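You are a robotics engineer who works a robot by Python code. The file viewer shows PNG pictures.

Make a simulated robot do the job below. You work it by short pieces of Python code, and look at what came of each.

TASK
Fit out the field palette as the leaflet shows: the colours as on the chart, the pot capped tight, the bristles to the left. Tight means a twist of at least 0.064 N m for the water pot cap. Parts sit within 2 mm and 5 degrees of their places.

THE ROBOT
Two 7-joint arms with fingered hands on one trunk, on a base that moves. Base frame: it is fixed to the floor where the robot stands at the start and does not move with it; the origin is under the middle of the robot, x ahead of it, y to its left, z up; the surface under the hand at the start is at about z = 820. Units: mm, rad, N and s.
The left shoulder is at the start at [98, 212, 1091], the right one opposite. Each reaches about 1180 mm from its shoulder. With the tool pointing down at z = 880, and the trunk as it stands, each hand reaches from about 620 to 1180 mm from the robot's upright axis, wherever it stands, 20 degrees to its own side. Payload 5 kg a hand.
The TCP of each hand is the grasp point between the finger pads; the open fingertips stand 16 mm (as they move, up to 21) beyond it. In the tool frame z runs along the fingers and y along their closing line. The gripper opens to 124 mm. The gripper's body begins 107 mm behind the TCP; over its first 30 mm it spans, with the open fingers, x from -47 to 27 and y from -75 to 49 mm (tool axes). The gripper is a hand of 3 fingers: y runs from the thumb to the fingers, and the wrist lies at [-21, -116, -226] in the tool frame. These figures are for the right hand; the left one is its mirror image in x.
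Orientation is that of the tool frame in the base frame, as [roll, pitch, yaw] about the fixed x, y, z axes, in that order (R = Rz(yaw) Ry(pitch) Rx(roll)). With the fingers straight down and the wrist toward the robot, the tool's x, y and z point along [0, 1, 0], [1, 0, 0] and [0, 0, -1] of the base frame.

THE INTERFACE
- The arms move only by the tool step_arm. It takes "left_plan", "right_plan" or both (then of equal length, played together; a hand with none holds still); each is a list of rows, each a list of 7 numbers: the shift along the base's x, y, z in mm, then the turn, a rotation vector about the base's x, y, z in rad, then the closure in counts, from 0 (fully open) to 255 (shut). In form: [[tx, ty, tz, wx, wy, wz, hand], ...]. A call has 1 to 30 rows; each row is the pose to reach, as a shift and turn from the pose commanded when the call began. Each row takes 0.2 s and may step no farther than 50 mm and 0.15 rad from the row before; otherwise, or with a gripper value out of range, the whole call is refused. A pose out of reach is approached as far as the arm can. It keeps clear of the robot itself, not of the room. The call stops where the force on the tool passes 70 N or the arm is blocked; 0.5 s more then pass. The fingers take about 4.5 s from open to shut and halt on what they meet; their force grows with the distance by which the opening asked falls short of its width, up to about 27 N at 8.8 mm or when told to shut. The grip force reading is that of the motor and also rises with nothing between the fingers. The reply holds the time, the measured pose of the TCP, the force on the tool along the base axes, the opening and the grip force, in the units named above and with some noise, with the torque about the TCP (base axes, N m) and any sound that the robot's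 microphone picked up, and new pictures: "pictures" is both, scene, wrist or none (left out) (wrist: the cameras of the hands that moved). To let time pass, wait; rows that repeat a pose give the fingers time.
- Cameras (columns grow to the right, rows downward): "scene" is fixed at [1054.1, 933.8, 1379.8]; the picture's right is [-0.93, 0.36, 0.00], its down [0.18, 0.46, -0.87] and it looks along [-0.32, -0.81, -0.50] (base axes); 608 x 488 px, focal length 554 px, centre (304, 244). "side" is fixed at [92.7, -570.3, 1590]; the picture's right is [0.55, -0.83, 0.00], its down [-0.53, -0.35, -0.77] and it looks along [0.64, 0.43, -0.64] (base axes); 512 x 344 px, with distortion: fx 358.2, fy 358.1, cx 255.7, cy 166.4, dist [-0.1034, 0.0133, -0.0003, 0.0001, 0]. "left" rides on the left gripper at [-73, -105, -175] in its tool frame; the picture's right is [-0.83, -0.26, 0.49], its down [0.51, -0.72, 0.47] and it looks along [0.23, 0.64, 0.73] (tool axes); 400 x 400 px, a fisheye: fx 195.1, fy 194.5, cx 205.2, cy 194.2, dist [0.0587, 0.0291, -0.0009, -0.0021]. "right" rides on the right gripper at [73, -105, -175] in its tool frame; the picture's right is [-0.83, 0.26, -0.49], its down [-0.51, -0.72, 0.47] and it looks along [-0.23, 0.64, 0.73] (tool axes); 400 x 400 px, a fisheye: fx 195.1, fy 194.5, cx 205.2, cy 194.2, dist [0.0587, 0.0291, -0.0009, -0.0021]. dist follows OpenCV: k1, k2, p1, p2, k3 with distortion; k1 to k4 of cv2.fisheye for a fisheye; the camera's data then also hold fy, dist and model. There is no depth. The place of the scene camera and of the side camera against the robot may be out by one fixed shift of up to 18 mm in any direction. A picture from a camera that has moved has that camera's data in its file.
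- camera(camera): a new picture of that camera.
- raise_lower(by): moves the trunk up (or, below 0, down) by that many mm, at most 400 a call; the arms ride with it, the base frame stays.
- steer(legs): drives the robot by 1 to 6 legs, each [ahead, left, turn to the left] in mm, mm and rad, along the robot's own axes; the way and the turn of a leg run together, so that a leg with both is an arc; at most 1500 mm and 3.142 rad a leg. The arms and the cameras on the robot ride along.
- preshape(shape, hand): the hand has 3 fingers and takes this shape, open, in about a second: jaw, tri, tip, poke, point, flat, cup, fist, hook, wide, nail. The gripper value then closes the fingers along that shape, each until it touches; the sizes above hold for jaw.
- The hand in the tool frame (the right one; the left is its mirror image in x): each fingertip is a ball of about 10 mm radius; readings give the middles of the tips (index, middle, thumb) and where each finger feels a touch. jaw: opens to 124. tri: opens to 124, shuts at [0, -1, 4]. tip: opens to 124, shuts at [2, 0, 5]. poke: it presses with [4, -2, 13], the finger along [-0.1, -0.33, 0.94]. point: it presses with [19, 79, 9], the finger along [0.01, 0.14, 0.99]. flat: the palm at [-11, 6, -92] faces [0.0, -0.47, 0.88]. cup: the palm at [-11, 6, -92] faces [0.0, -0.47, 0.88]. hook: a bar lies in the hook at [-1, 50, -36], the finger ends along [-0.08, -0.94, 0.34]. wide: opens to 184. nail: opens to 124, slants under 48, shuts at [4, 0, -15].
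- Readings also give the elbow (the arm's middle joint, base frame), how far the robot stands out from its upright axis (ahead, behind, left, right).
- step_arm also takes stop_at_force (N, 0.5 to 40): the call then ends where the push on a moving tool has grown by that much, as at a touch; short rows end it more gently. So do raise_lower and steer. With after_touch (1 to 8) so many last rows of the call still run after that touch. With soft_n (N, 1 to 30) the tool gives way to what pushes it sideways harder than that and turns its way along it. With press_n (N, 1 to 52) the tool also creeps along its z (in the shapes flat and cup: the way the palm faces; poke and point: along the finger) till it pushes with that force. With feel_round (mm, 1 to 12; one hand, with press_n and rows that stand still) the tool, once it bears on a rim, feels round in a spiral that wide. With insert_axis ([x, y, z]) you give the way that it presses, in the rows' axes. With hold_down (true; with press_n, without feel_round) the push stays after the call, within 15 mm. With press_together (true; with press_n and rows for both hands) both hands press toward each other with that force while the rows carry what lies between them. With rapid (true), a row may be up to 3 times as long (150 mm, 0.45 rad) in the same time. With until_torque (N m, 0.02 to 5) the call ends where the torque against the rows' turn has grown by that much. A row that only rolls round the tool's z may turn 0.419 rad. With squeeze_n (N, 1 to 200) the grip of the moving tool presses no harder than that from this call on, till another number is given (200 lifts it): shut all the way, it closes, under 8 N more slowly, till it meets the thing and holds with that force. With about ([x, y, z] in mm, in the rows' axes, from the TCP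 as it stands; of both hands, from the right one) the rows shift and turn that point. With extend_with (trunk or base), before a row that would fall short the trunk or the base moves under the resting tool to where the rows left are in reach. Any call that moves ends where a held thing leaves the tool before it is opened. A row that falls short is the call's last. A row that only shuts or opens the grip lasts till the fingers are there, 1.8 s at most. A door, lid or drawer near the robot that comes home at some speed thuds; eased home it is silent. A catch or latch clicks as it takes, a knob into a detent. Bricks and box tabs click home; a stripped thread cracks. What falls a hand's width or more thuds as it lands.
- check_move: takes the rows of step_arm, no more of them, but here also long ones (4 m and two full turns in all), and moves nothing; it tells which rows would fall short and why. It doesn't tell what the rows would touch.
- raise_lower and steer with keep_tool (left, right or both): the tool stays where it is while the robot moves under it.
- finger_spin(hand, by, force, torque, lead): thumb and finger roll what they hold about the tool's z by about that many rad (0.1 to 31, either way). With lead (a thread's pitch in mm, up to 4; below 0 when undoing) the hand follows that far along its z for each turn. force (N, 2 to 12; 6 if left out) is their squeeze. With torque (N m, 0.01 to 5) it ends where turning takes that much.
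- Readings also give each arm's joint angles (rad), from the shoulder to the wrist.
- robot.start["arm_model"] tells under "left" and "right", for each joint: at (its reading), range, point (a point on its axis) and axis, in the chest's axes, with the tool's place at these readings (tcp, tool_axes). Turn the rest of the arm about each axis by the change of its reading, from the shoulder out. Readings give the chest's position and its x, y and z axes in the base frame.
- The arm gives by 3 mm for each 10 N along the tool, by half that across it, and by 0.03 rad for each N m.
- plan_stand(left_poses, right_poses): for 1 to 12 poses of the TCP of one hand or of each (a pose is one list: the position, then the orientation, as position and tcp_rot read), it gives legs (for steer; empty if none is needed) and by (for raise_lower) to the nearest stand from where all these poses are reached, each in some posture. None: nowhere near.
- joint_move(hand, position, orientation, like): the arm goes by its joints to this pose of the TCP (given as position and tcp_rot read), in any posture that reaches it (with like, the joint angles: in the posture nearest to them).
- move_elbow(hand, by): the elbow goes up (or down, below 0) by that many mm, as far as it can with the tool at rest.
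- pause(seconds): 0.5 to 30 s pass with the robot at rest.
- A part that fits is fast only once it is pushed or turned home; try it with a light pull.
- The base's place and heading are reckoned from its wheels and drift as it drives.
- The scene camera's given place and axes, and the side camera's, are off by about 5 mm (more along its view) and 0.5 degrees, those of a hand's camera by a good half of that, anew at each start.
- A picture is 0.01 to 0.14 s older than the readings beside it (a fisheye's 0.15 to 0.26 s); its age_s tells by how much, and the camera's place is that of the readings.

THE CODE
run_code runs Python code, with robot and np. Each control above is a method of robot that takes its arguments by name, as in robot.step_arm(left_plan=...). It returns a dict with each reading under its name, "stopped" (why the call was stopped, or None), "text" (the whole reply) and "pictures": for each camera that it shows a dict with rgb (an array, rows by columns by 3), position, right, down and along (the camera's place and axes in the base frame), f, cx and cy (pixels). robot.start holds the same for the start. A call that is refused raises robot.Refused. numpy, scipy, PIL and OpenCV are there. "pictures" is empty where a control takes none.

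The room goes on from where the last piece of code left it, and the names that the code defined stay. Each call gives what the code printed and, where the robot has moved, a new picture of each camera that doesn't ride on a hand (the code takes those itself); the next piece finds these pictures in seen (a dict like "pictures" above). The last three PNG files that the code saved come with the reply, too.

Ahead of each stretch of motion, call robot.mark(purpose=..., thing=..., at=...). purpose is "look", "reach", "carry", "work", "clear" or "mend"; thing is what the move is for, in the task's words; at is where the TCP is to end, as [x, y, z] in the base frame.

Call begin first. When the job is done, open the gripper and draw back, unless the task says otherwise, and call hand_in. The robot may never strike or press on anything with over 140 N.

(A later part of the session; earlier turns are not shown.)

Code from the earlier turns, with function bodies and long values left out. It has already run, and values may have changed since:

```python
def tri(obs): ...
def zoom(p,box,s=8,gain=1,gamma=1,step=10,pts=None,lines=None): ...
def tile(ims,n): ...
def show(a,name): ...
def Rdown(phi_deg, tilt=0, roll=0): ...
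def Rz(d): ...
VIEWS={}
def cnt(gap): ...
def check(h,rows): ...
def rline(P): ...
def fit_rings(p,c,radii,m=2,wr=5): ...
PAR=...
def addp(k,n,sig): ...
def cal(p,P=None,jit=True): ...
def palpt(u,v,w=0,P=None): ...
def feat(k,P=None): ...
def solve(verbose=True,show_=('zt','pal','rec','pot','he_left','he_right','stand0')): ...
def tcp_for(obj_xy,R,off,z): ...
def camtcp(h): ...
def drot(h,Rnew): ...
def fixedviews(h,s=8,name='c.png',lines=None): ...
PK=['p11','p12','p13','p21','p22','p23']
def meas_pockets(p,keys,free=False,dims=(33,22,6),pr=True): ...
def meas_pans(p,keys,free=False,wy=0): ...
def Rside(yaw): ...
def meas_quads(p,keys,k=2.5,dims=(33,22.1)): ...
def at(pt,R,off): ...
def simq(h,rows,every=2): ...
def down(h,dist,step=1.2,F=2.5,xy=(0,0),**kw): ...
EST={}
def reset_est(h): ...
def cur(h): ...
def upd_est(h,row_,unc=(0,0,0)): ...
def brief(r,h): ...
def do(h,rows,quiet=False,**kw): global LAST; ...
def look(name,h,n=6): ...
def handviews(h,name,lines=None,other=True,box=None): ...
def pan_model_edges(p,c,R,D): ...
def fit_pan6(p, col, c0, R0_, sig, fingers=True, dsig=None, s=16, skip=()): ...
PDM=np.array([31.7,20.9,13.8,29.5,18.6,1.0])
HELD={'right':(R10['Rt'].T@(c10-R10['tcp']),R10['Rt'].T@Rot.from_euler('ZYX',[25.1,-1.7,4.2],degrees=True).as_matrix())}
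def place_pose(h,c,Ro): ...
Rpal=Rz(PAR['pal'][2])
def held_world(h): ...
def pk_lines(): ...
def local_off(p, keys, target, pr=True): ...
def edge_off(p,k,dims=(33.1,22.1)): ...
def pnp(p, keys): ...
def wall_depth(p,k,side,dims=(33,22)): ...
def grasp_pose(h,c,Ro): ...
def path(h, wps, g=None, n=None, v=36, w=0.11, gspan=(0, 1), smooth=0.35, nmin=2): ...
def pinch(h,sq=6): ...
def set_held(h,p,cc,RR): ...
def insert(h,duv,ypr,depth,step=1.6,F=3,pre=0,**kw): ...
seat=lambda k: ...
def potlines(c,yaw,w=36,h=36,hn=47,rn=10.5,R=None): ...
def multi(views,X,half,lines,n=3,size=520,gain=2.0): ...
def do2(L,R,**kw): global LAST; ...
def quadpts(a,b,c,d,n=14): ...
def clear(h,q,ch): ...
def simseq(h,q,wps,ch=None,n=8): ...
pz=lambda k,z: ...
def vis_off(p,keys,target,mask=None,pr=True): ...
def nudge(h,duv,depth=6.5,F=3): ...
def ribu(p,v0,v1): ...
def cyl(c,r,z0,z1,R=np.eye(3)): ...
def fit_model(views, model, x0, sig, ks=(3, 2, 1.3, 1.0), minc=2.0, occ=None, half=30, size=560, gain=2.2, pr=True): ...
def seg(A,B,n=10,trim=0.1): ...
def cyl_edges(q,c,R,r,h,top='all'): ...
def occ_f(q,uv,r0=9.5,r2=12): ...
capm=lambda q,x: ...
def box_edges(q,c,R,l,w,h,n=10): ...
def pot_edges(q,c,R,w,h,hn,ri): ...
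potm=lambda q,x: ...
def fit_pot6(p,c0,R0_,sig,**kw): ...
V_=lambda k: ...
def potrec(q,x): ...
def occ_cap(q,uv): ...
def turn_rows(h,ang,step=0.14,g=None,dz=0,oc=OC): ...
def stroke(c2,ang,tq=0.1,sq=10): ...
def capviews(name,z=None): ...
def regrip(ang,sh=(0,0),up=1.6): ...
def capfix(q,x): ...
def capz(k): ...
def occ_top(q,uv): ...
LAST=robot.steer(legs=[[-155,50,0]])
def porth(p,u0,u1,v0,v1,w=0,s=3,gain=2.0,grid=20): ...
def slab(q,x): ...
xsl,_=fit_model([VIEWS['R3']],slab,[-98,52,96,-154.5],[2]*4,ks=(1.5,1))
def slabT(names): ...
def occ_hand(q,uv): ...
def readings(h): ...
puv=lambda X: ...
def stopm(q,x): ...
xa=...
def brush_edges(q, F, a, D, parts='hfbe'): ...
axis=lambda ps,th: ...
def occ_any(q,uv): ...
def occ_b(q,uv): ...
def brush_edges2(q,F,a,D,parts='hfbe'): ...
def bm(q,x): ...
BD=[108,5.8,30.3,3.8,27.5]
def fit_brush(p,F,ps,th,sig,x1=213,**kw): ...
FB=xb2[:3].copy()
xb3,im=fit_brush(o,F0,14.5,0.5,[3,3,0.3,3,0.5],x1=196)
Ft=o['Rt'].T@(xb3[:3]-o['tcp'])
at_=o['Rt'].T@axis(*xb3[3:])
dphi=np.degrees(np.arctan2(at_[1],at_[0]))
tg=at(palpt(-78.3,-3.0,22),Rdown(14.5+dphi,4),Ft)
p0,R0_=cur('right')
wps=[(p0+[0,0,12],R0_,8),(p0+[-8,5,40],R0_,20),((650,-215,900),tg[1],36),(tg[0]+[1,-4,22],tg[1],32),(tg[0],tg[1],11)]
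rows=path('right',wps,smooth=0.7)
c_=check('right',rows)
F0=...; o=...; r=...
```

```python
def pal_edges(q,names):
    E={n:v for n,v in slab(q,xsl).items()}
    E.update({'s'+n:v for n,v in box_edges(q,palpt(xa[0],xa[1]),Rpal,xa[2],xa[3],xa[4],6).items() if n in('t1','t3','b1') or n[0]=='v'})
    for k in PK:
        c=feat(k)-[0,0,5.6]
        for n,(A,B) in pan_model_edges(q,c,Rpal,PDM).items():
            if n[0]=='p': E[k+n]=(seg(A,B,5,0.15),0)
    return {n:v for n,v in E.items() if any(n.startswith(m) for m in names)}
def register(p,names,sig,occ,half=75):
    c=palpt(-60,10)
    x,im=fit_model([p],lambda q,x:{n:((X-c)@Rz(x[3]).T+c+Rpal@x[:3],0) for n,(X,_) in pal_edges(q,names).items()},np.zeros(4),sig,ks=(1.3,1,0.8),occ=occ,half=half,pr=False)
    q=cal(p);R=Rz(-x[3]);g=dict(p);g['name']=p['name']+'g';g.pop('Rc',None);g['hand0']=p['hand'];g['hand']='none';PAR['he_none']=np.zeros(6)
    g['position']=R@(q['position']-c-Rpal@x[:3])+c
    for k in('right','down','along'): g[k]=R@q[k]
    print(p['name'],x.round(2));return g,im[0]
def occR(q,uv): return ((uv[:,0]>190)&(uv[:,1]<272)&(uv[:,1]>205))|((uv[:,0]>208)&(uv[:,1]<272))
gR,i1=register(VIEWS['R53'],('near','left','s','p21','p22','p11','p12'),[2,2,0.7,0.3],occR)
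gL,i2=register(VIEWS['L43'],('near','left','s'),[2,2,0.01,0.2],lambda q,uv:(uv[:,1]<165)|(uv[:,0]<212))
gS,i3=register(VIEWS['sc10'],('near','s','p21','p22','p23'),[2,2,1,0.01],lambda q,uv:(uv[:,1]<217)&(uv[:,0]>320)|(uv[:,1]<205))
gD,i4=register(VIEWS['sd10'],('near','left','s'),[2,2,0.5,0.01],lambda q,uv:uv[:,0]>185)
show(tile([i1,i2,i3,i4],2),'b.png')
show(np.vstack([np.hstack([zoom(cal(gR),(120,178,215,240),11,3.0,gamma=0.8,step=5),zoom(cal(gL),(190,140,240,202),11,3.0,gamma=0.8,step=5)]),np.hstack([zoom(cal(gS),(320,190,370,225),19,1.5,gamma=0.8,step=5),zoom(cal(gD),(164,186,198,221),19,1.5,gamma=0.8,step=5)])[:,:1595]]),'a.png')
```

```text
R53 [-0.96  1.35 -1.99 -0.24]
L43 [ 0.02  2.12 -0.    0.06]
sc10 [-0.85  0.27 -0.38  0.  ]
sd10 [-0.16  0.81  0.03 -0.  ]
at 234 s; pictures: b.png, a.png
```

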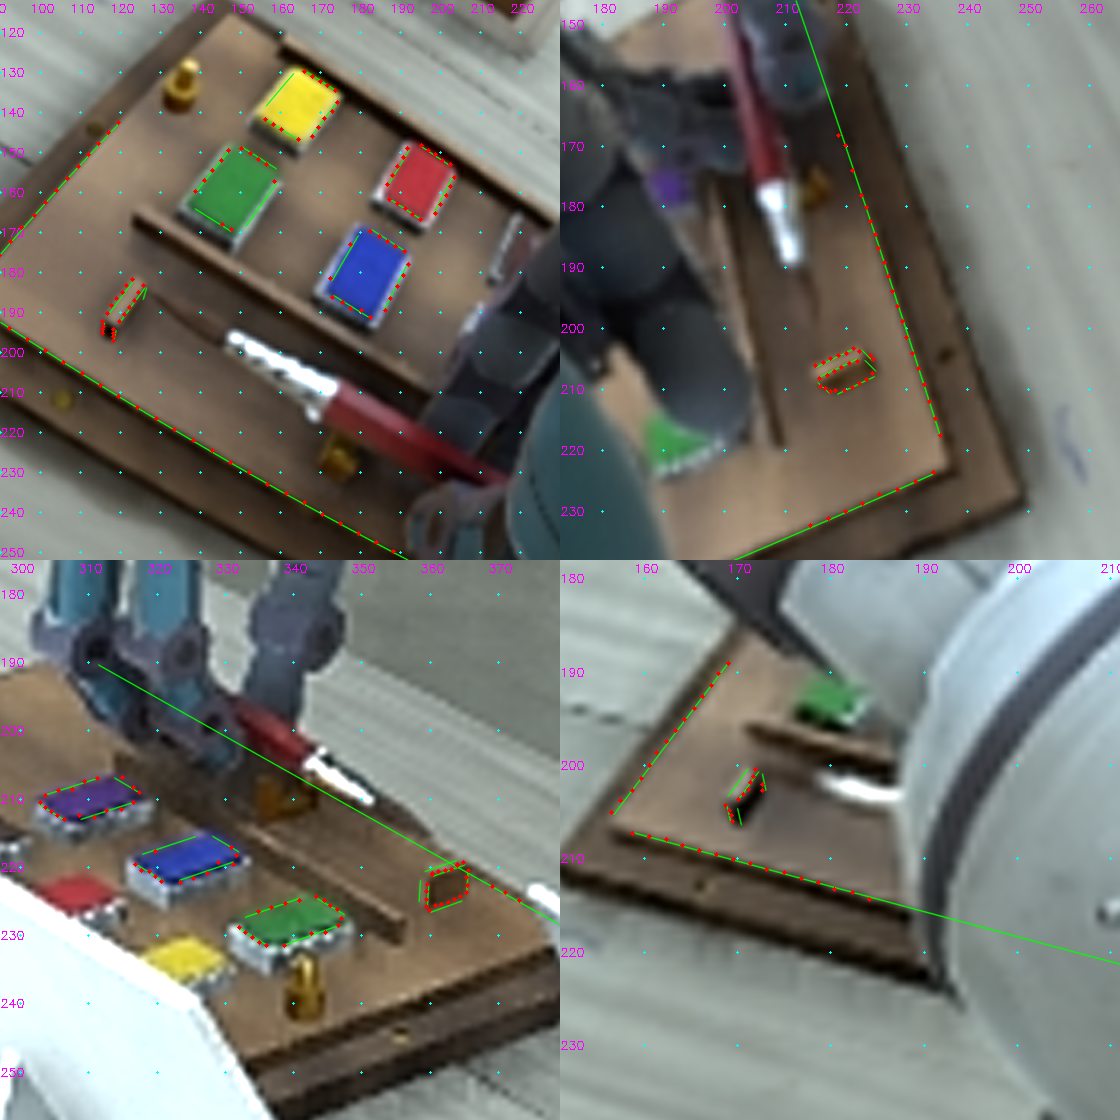

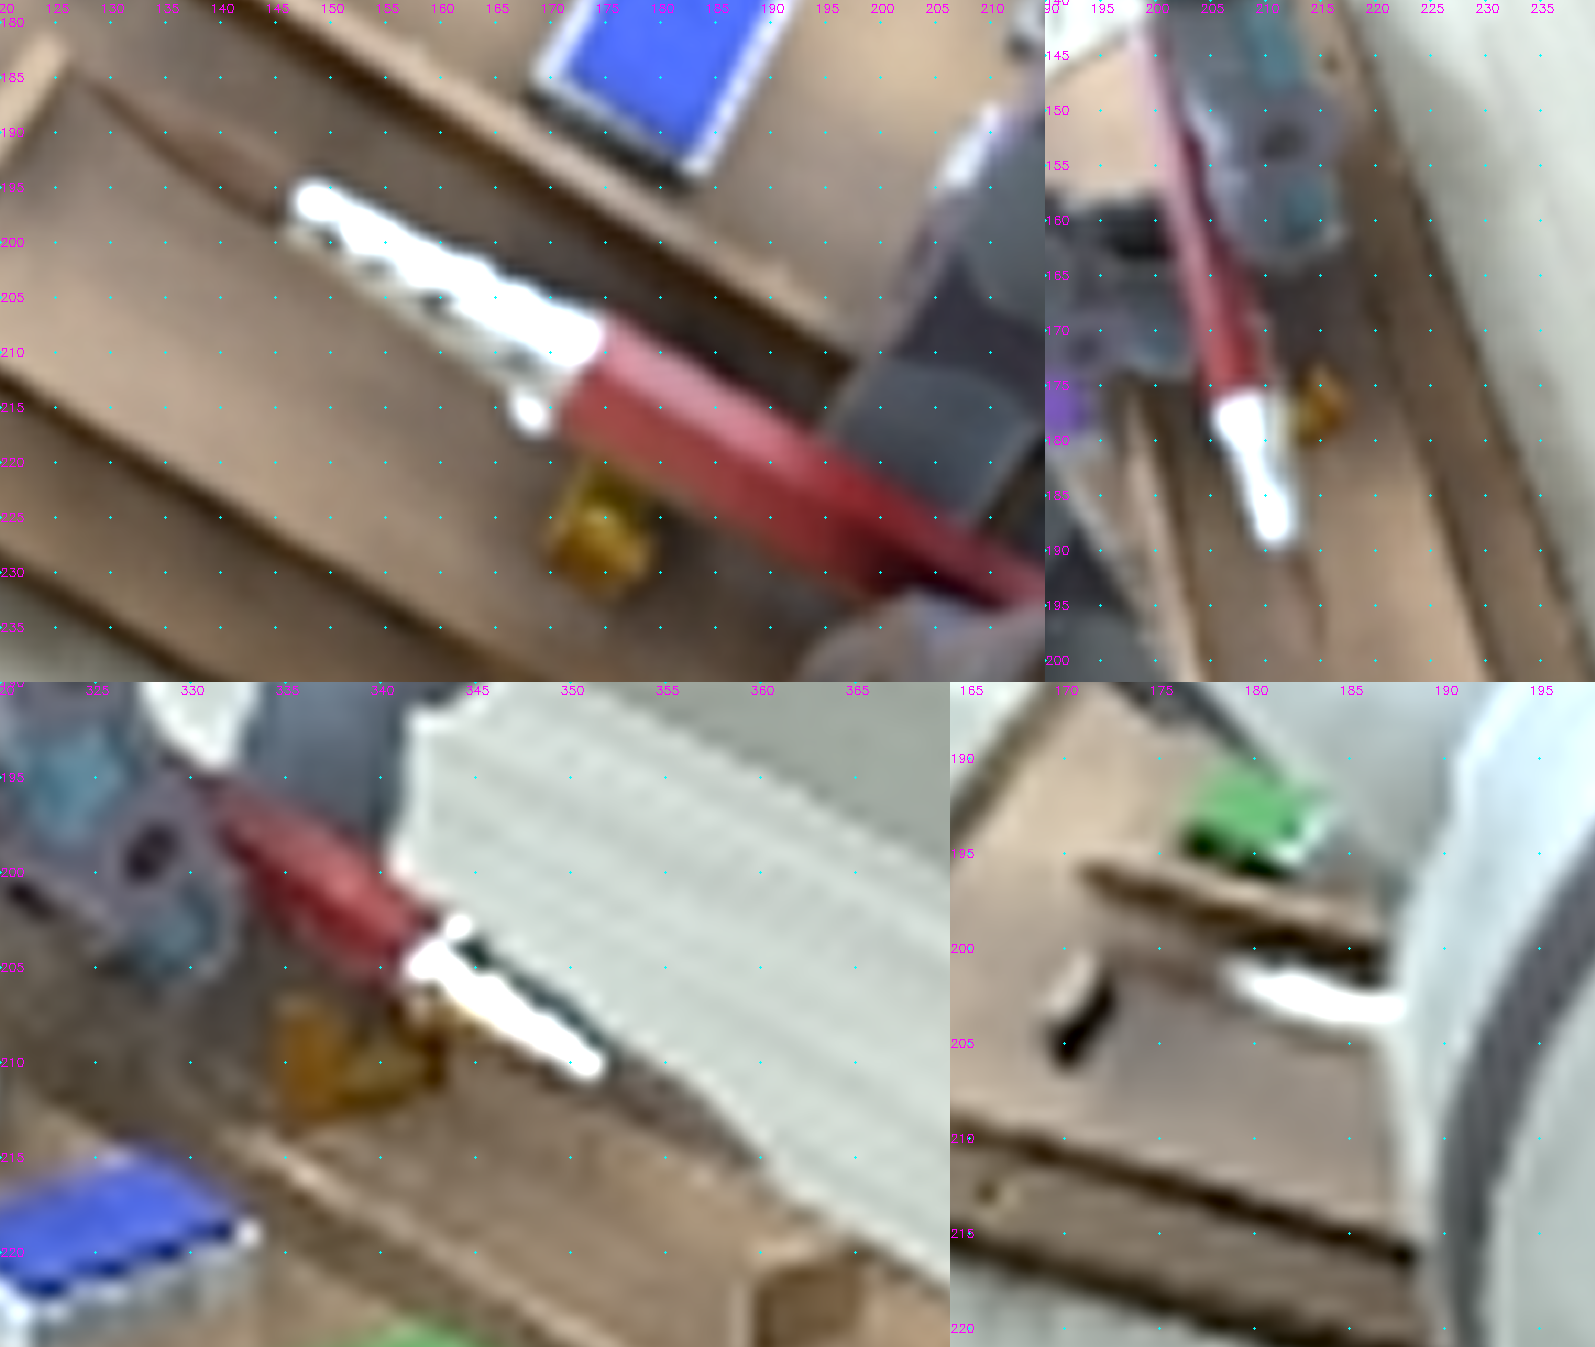

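```python
def redview(g):
    r_=dict(g);r_.pop('Rc',None);r_['name']=g['name']+'r';a=g['rgb'];red=np.clip(a[...,0]-1.25*a[...,1],-5,60)+np.clip(a[...,2]-0.8*a[...,1],-5,30)*0.5;r_['rgb']=np.repeat((red*2+20)[...,None],3,2);return r_
X,e=tri([(cal(gR),(127,185.3)),(cal(gS),(360.4,215.6)),(cal(gL),(214.8,199.7)),(cal(gD),(171,199.9))]);print('tip',puv(X),e)
X,e=tri([(cal(gR),(146.3,197.6)),(cal(gS),(351.4,209.8)),(cal(gL),(211,189.6)),(cal(gD),(178.7,201.9))]);print('f1',puv(X),e)
def bm2(q,x):
    F=palpt(*x[:3]);a=axis(14.5+x[3],x[4])
    if q['name'].endswith('r'): return brush_edges(q,F,a,[60,x[5],*BD[2:]],'h')
    E=brush_edges2(q,F,a,BD,'fb')
    return {n:v for n,v in E.items() if n in {'R53g':('f0','f1'),'sc10g':('f0',),'L43g':('f0',)}[q['name']]}
def occ2(q,uv):
    if q['name'].startswith('R53'): return uv[:,0]>np.where(uv[:,1]<227,208,197)
    if q['name'].startswith('L43'): return uv[:,1]<164
    return uv[:,0]<333
xB,ims=fit_model([redview(gR),redview(gL),redview(gS),gR],bm2,[-78,-4,23,0,0,5.8],[3,3,3,3,3,0.5],ks=(1.5,1.2,1),occ=occ2,half=50,size=600,gain=2)
show(tile(ims,2),'a.png');F=palpt(*xB[:3]);a=axis(14.5+xB[3],xB[4]);print(puv(F+55*a),puv(F+30.3*a),puv(F-44*a),puv(F-108*a))
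t,R=cur('right');print('tcp',puv(t),'grip centre',puv(t+R@[0,0.8,1.6]),[puv(t+R@np.array(x)) for x in LAST['right_touch']])
```

```text
tip [-78.1  50.5  22.3] [array([-0.2,  0.2]), array([ 0.3, -0.8]), array([0.3, 1.1]), array([ 0.6, -0. ])]
f1 [-77.5  25.4  23.5] [array([ 1.4, -0.4]), array([1.2, 0.1]), array([0.7, 0.3]), array([ 0.7, -0.4])]
[-76.62  -4.15  24.94  -1.22   0.75   5.67] {'R53gr:h+': (18, 0.13), 'R53gr:h-': (14, 0.05), 'L43gr:h+': (16, -0.04), 'L43gr:h-': (15, -0.23), 'sc10gr:h+': (11, -0.16), 'sc10gr:h-': (15, 0.1), 'R53g:f0': (6, -0.06), 'R53g:f1': (5, 0.09)}
[-75.5  50.8  25.7] [-76.   26.1  25.3] [-77.5 -48.1  24.4] [ -78.9 -112.1   23.5]
tcp [-80.6 -47.1  23.5] grip centre [-79.9 -47.1  21.8] [array([-74.2, -38.9,  21.1]), array([-75. , -61. ,  21.7]), array([-85.4, -47.4,  21.5])]
at 234 s; pictures: a.png
```

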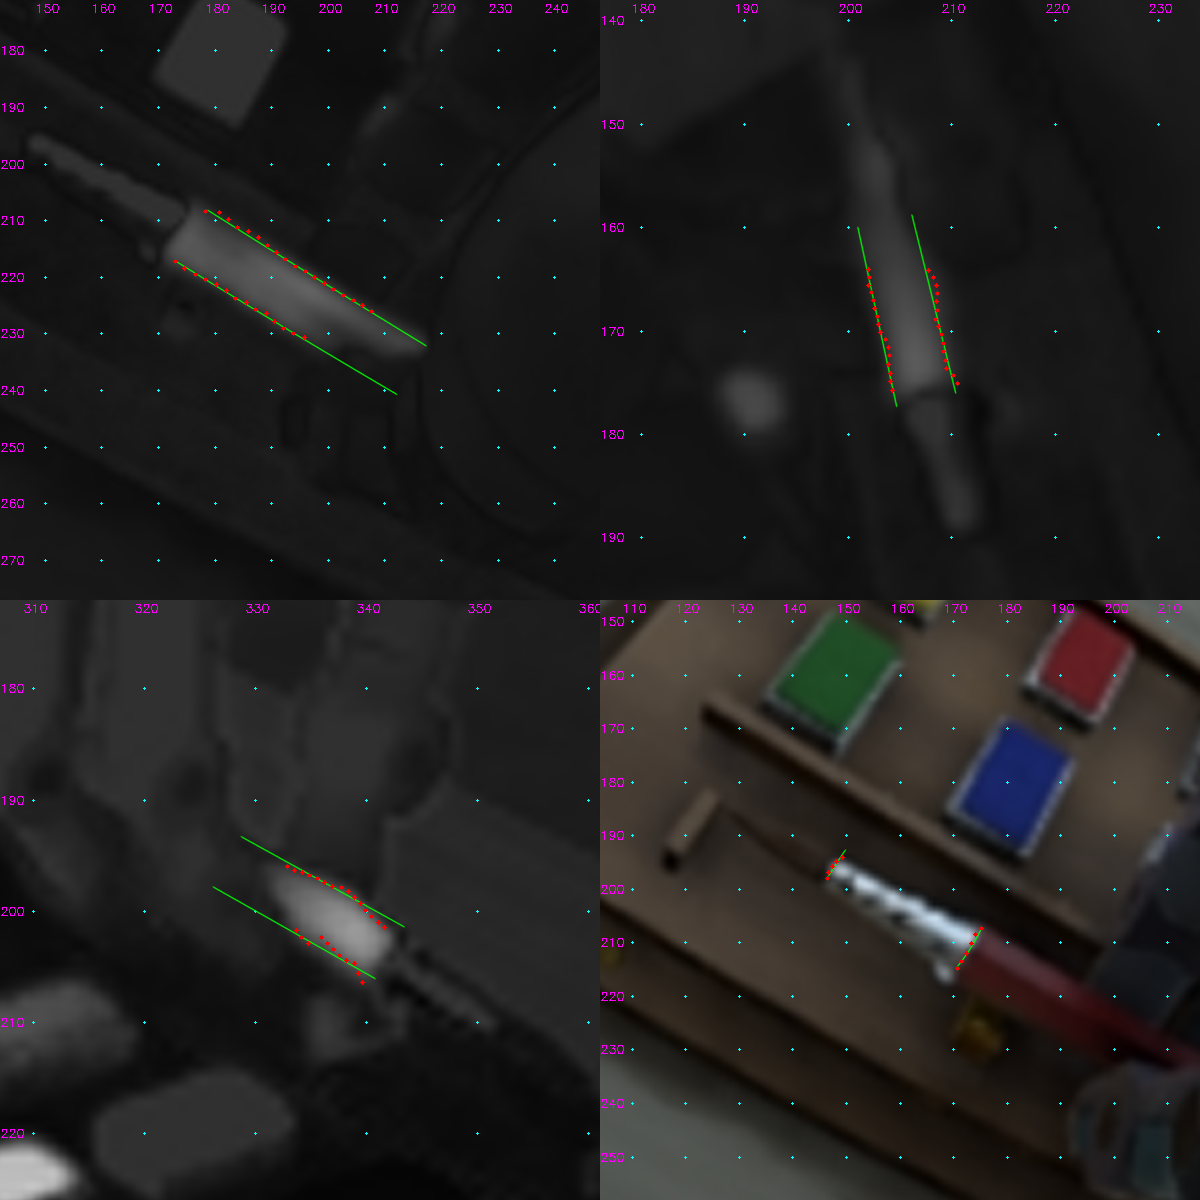

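```python
t,R=cur('right');HELD['right']=(np.array([0,0.8,1.6]),R.T@Rpal)
r=insert('right',(-0.8,1.4),(0,0,0.6),14,step=1.6,F=2.5,pre=1)
print(puv(cur('right')[0]),[x for x in r['text'].split('\n') if 'sound' in x or 'heard' in x or 'click' in x])
def brushviews(n,w):
    o=look('R%d'%n,'right',12);l=look('Lb%d'%n,'left',12);s_=look('scb%d'%n,'scene',10);d_=look('sdb%d'%n,'side',10)
    ls=dict(gL,rgb=l['rgb']);ss=dict(gS,rgb=s_['rgb']);ds=dict(gD,rgb=d_['rgb']);L=[[palpt(-78.3,52,w),palpt(-78.3,-111,w)]]
    show(np.vstack([np.hstack([zoom(cal(o),(115,180,210,242),11,2.6,gamma=0.8,step=5,lines=L),zoom(cal(ls),(190,147,240,209),11,3.0,gamma=0.8,step=5,lines=L)]),np.hstack([zoom(cal(ss),(320,192,370,227),19,1.5,gamma=0.8,step=5,lines=L),zoom(cal(ds),(164,186,198,221),19,1.5,gamma=0.8,step=5,lines=L)])[:,:1595]]),'a.png')
    return o,ls,ss,ds
vv=brushviews(54,puv(cur('right')[0])[2]+0.5)
```

```text
right t 236.2 stop: stopped in row 9 (right hand): the force on the tool changed by as much as was asked; the commanded pose now lies on the row's line, as far along as the tool got pos [599.1, -67.0, 856.4] phi 15.56 z [-0.066 -0.013 -0.998] F [0.2, 0.7, 0.9] T [0.01, -0.04, -0.01] gap 11.7 gf 7.9
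   tips [[7.6, 14.0, 4.2], [-16.5, 12.4, 4.1], [0.0, -14.2, 2.7]] q [1.674, 1.318, -1.002, 2.372, 1.016, -1.424, 1.096] elbow [384.5, -534.4, 1032.0] chest [9.3, 39.3, 1100.5]
    {'right_touch': [[7.9, 6.3, 2.6], [-16.4, 11.4, 2.9], [-0.4, -4.9, 2.1]], "right joints allow a turn about the tool's z of": [1.745, -4.014], 'stopped in row 9 (right hand)': "the force on the tool changed by as much as was asked; the commanded pose now lies on the row's line, as far along as the tool got"}
   EST [596.46 -66.3  856.56] phi 15.50 [-0.066 -0.013 -0.998] cam [599.  -65.7 856.7] fk [598.8 -65.3 854.8]
   innov [ 0.22 -0.63  7.3 ]
[-81.4 -45.9  16.8] []
at 236 s; pictures: scene, side, a.png
```

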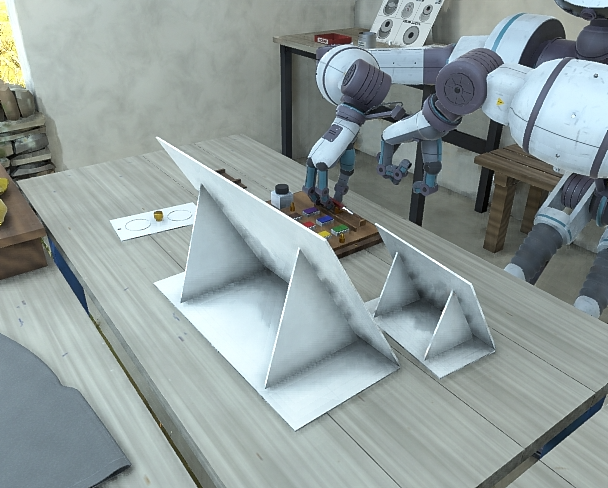

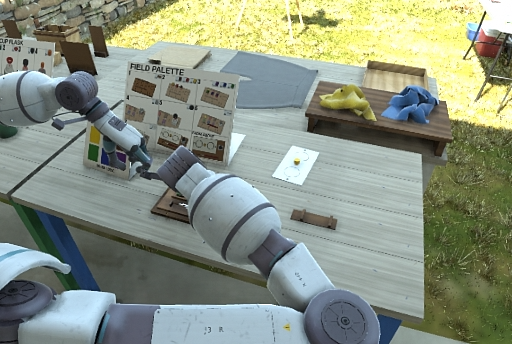

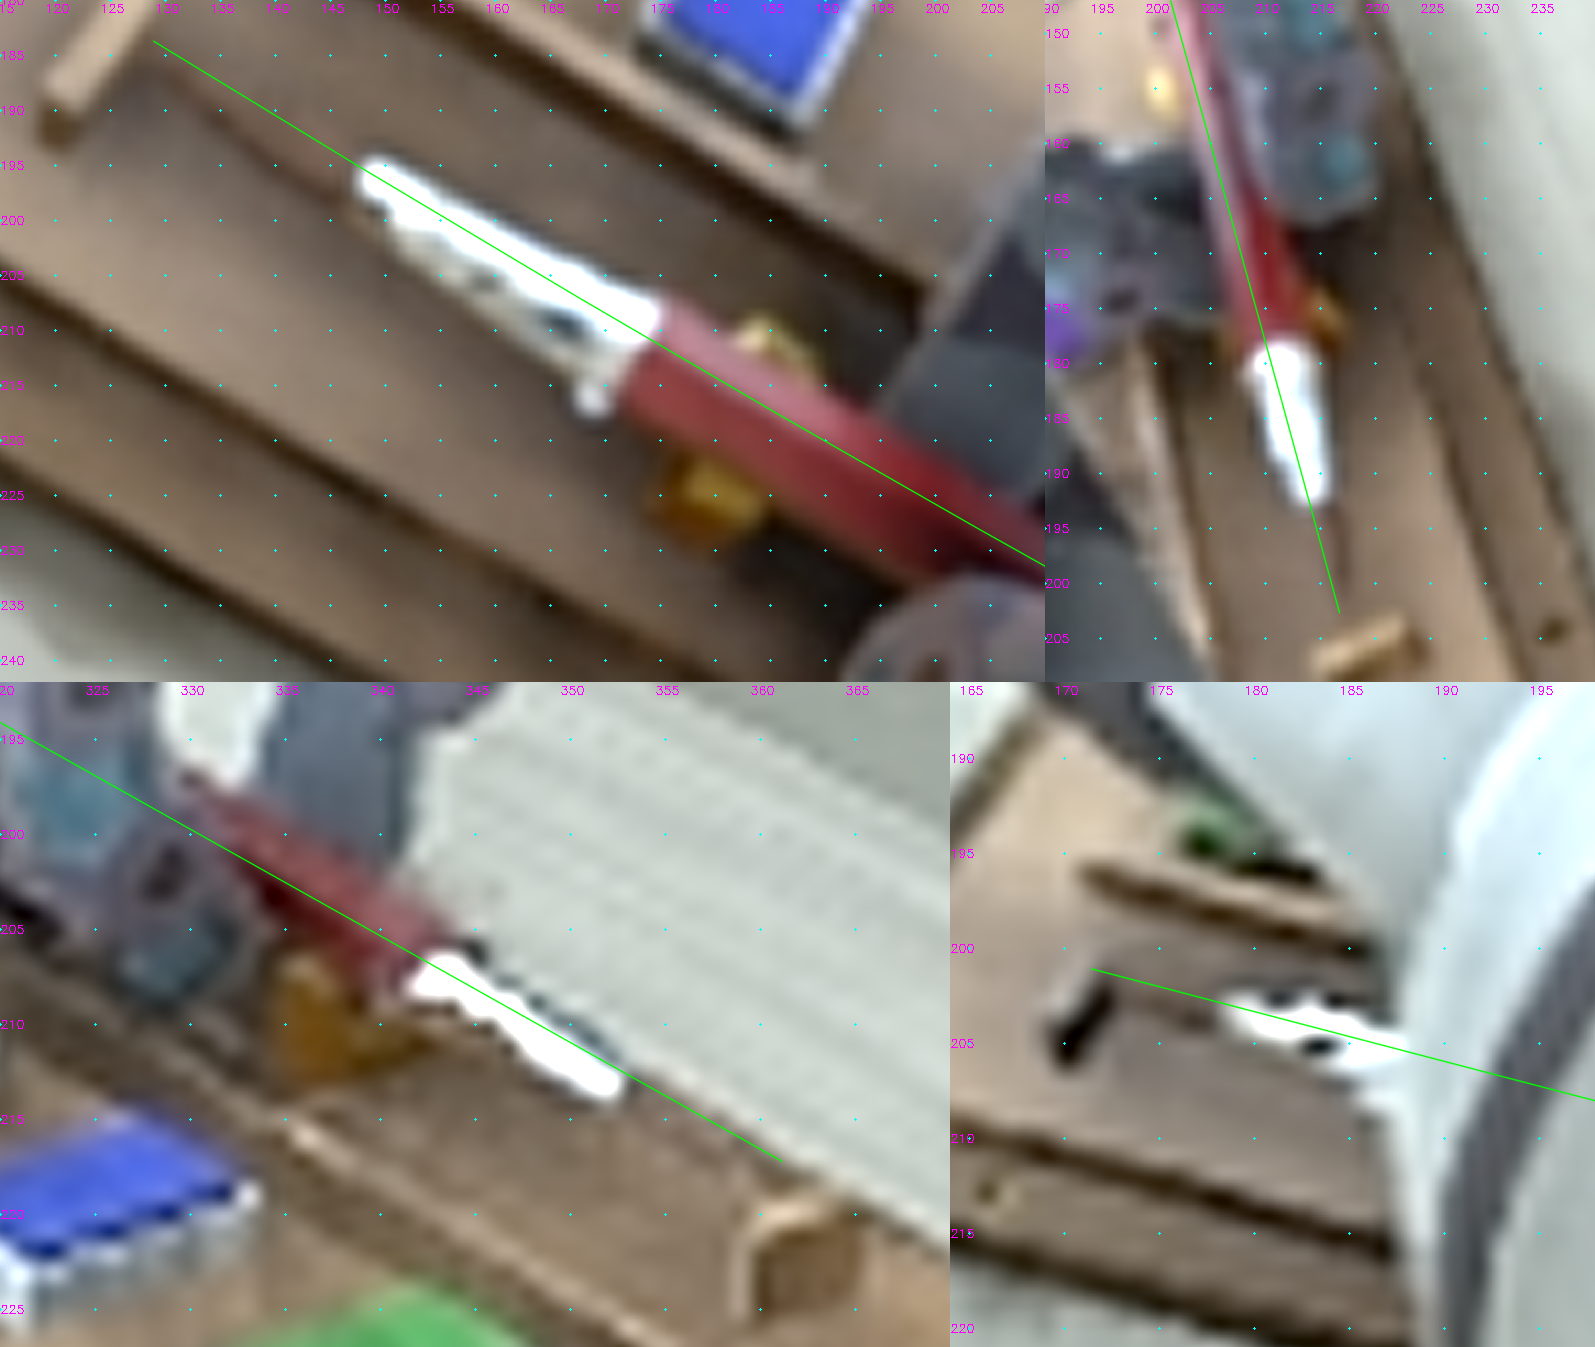

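```python
r=insert('right',(0.2,0),(0,-5,0),4.5,step=1.1,F=2.5,pre=1)
print(puv(cur('right')[0]),[x for x in r['text'].split('\n') if 'sound' in x or 'heard' in x or 'click' in x])
vv=brushviews(55,puv(cur('right')[0])[2]+0.0)
```

```text
right t 237.7 stop: stopped in row 5 (right hand): the force on the tool changed by as much as was asked; the commanded pose now lies on the row's line, as far along as the tool got pos [599.2, -65.3, 854.8] phi 15.59 z [ 0.008  0.018 -1.   ] F [1.5, 0.3, 0.6] T [-0.01, 0.03, 0.0] gap 11.8 gf 7.4
   tips [[7.6, 14.0, 4.2], [-15.4, 13.3, 3.6], [0.0, -14.2, 2.7]] q [1.642, 1.349, -1.002, 2.414, 0.925, -1.368, 1.138] elbow [370.9, -542.9, 1037.0] chest [9.3, 39.3, 1100.5]
    {'right_touch': [[8.2, 7.2, 2.3], [-16.0, 6.2, 1.8], [0.1, -6.1, 3.0]], "right joints allow a turn about the tool's z of": [1.745, -4.189], 'stopped in row 5 (right hand)': "the force on the tool changed by as much as was asked; the commanded pose now lies on the row's line, as far along as the tool got"}
   EST [596.39 -66.14 855.08] phi 15.58 [ 0.009  0.016 -1.   ] cam [597.7 -65.4 855.4] fk [598.9 -65.1 853.9]
   innov [-0.48  0.52  3.09]
[-81.4 -45.7  15.3] []
at 238 s; pictures: scene, side, a.png
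```

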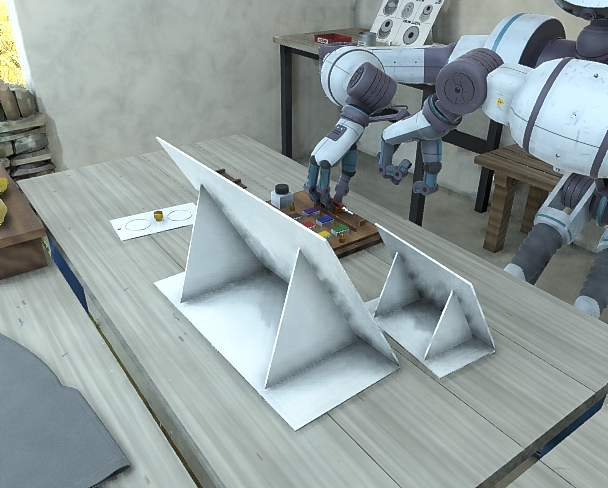

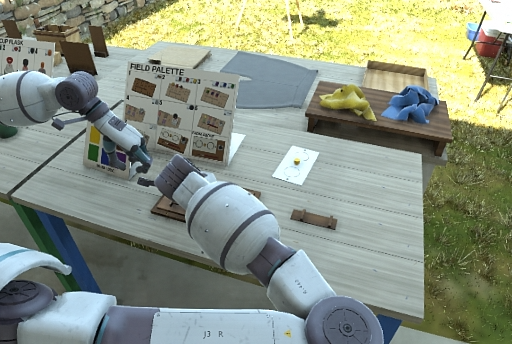

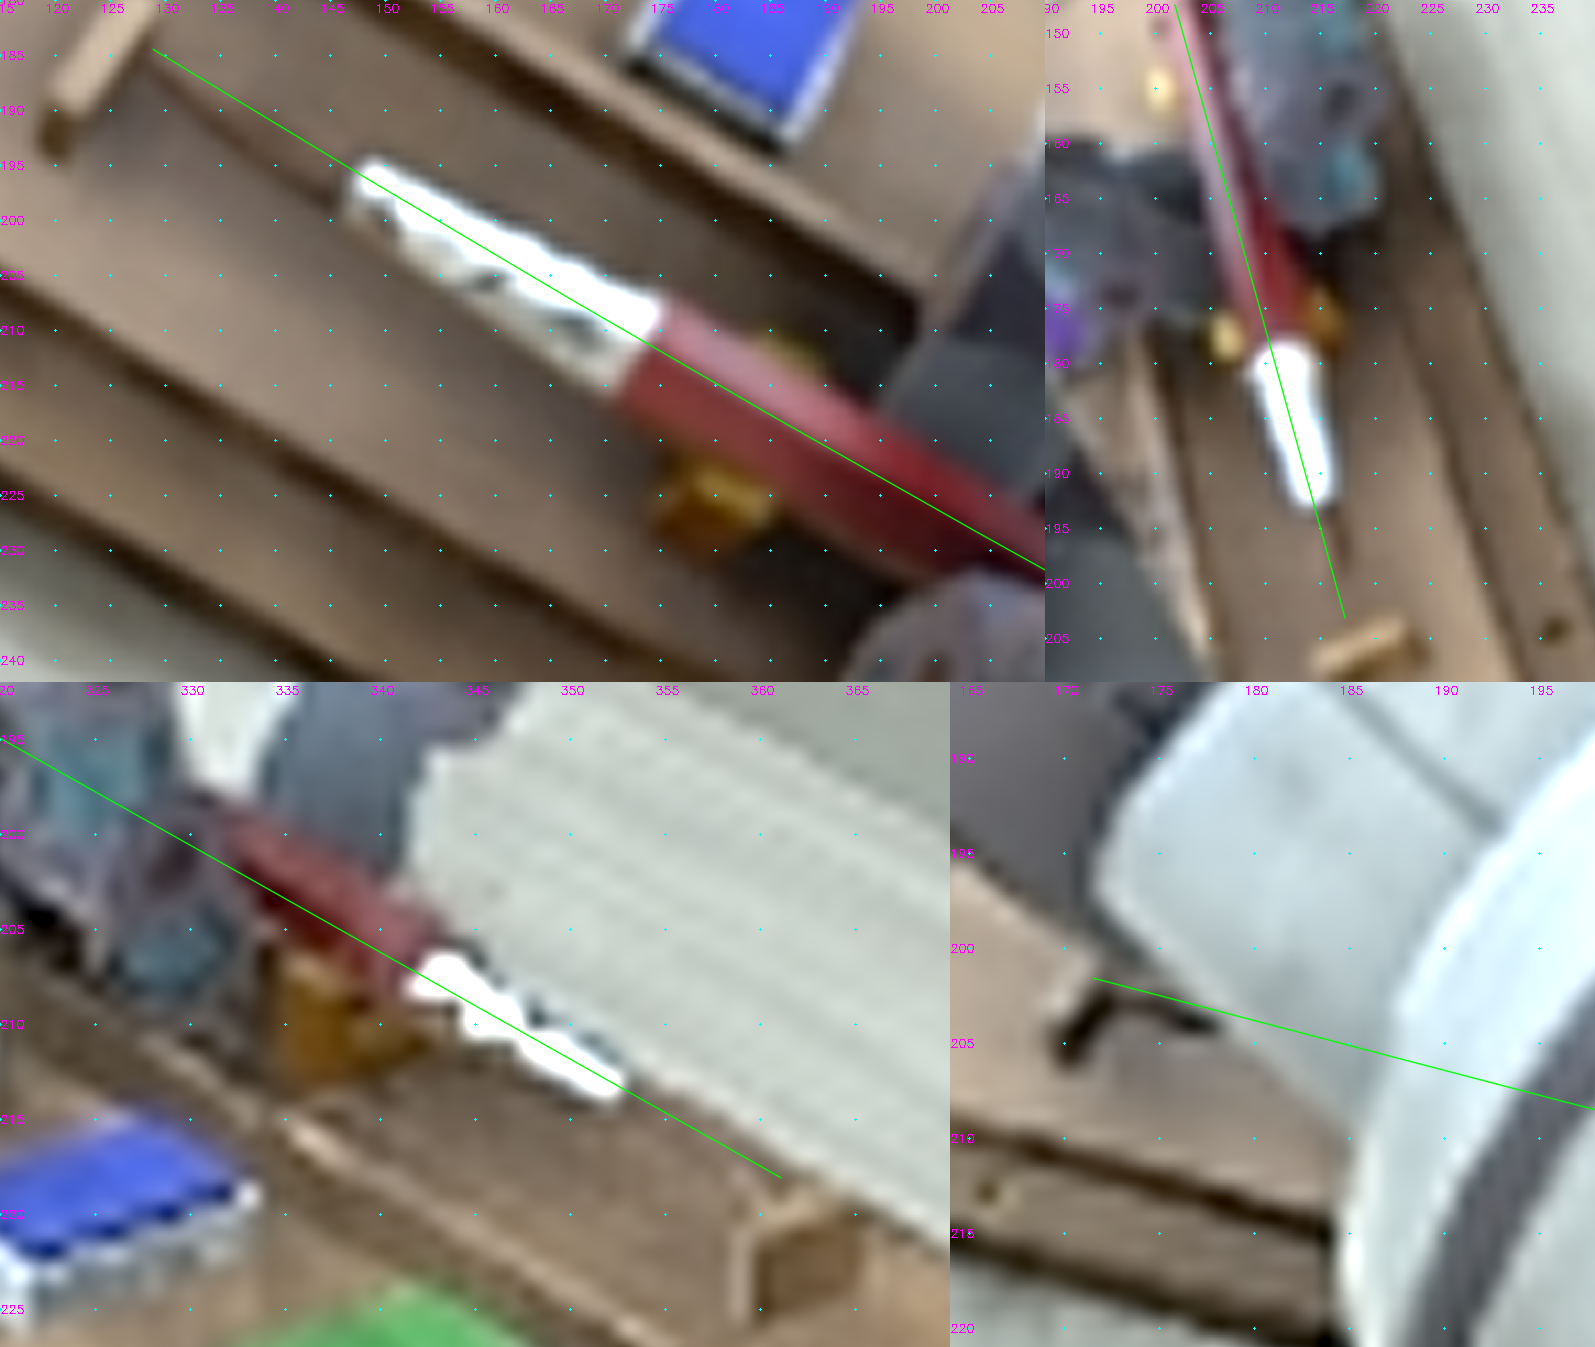

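```python
r=insert('right',(1.5,0),(0,0,0),5,step=1.0,F=3,pre=0)
print(puv(cur('right')[0]),[x for x in r['text'].split('\n') if 'sound' in x or 'heard' in x or 'click' in x])
vv=brushviews(56,puv(cur('right')[0])[2]+0.0)
```

```text
right t 238.7 stop: stopped in row 3 (right hand): the force on the tool changed by as much as was asked; the commanded pose now lies on the row's line, as far along as the tool got pos [599.4, -65.3, 854.8] phi 15.59 z [ 0.008  0.018 -1.   ] F [-0.2, -0.2, -0.1] T [-0.04, -0.01, 0.03] gap 11.8 gf 8.4
   tips [[7.6, 14.0, 4.2], [-16.4, 12.6, 3.9], [0.0, -14.2, 2.7]] q [1.642, 1.349, -1.002, 2.414, 0.925, -1.368, 1.136] elbow [370.0, -545.5, 1035.9] chest [9.3, 39.3, 1100.5]
    {'right_touch': [[7.7, 5.9, 1.7], [-16.3, 5.7, 2.5], [-0.1, -6.6, 3.1]], "right joints allow a turn about the tool's z of": [1.745, -4.189], 'stopped in row 3 (right hand)': "the force on the tool changed by as much as was asked; the commanded pose now lies on the row's line, as far along as the tool got"}
   EST [597.41 -65.77 855.08] phi 15.59 [ 0.009  0.016 -1.   ] cam [597.9 -65.4 855.4] fk [598.9 -65.2 853.9]
   innov [-1.61 -0.    4.99]
[-80.3 -45.6  15.3] []
at 239 s; pictures: scene, side, a.png
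```

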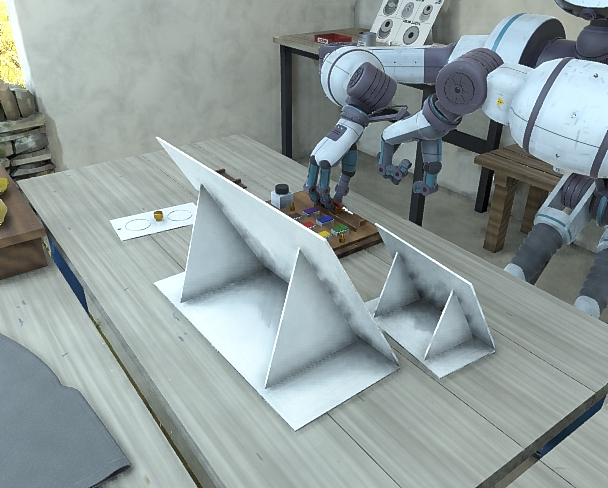

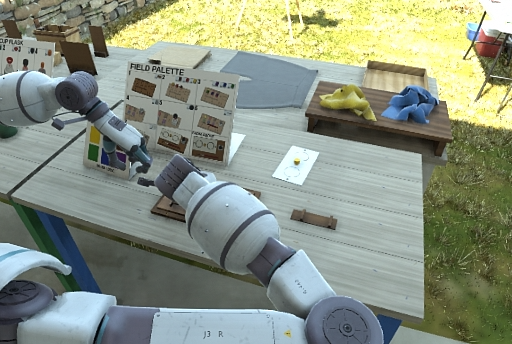

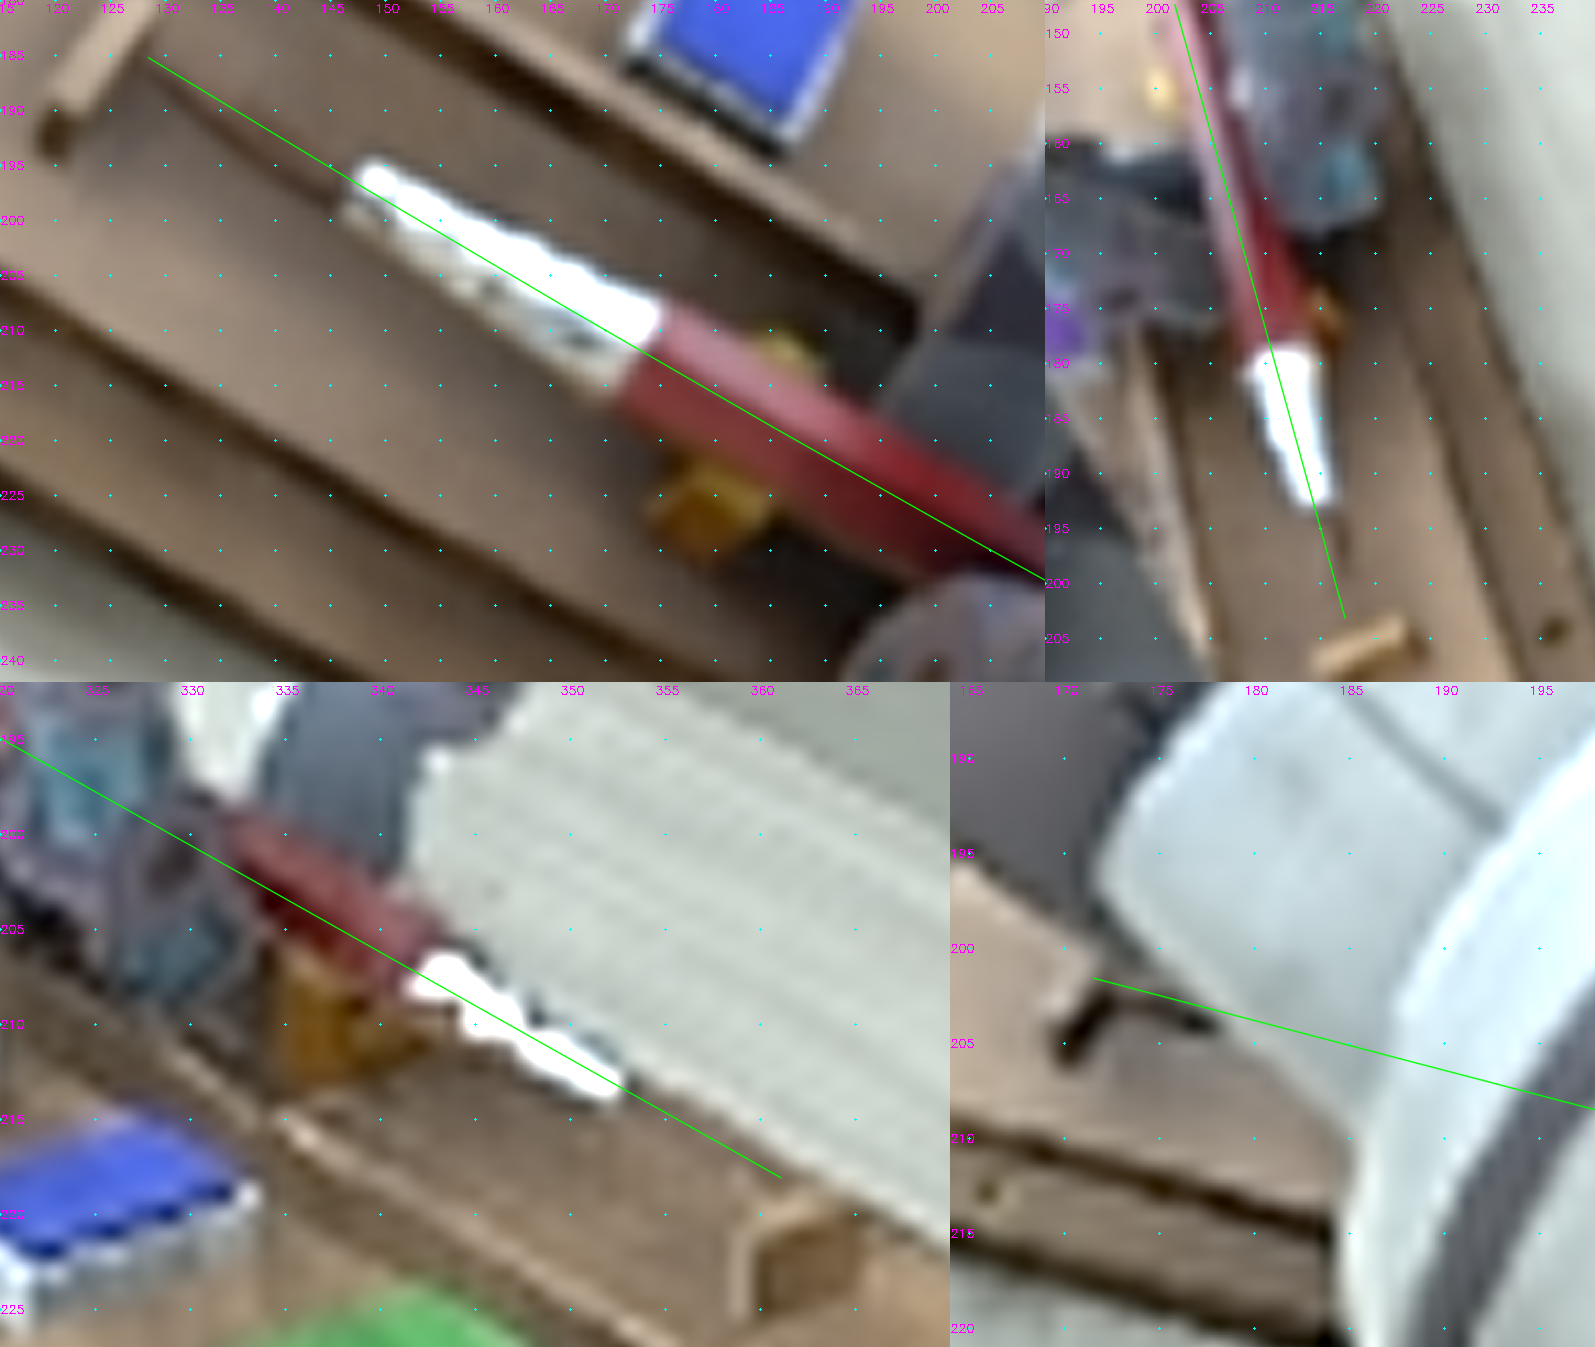

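```python
EST['right'][0][:2]=[596.7,-66.0]
robot.mark(purpose='clear',thing='brush',at=[597,-66,857])
d=Rpal@[0.5,0,0]
r=do('right',[[d[0],d[1],0.5,0,0,0,255],[d[0],d[1],0.5,0,0,0,cnt(17.5)],[d[0],d[1],0.5,0,0,0,cnt(17.5)]])
print(r['text'])
vv=brushviews(57,8.7)
```

```text
right t 240.0 stop: None pos [599.9, -66.3, 856.5] phi 15.47 z [ 0.01   0.013 -1.   ] F [-0.6, 0.3, 0.8] T [-0.06, -0.02, -0.02] gap 15.9 gf 0.0
   tips [[7.9, 16.2, 3.9], [-15.9, 16.1, 2.9], [0.3, -15.8, 2.6]] q [1.644, 1.347, -1.0, 2.41, 0.925, -1.368, 1.134] elbow [370.2, -540.9, 1035.0] chest [9.1, 39.3, 1100.5]
    {'left_mean force': [-0.08, -0.26, 0.11], 'right_mean force': [-1.24, -0.28, 1.18], 'right_touch': [None, [-16.3, 27.6, 7.4], None], "right joints allow a turn about the tool's z of": [1.745, -4.189]}
   EST [597.08 -65.78 855.88] phi 15.54 [ 0.009  0.015 -1.   ] cam [598.4 -63.7 856. ] fk [601.4 -64.8 855.5]
   innov [-0.45  0.43  0.6 ]
clock: 240.0
left_position: [540.9, 126.3, 950.7]
left_tcp_rot: [3.141, -0.001, 0.348]
left_wrist_force: [-0.2, -0.2, -1.1]
left_mean force: [-0.08, -0.26, 0.11]
left_torque: [0.02, 0.01, 0.01]
left_finger_gap: 31.7
left_gripper_force: 0.0
left_shape: nail
left_fingertips: [[-3.9, 26.0, -13.1], [13.2, -4.2, -57.1], [-2.9, -27.1, -16.0]]
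left_joint angles: [2.229, 0.571, -1.417, 1.955, 1.777, -1.082, -0.197]
left_elbow: [269.9, 603.4, 1109.2]
right_position: [599.9, -66.3, 856.5]
right_tcp_rot: [3.128, -0.01, 1.841]
right_wrist_force: [-0.6, 0.3, 0.8]
right_mean force: [-1.24, -0.28, 1.18]
right_torque: [-0.06, -0.02, -0.02]
right_finger_gap: 15.9
right_gripper_force: 0.0
right_shape: jaw
right_fingertips: [[7.9, 16.2, 3.9], [-15.9, 16.1, 2.9], [0.3, -15.8, 2.6]]
right_touch: [-, [-16.3, 27.6, 7.4], -]
right_joint angles: [1.644, 1.347, -1.0, 2.41, 0.925, -1.368, 1.134]
right_elbow: [370.2, -540.9, 1035.0]
right joints allow a turn about the tool's z of: [1.745, -4.189]
trunk travel left (down, up): [-279.0, 284.0]
robot x, y, heading: [-67.1, 12.6, 0.345]
stands out: [697.0, 297.0, 519.0, 756.0]
chest position: [9.1, 39.3, 1100.5]
chest axes: [[0.7615, 0.2746, -0.5872], [-0.3393, 0.9407, -0.0001], [0.5523, 0.1993, 0.8095]]
at 240 s; pictures: scene, side, a.png
```

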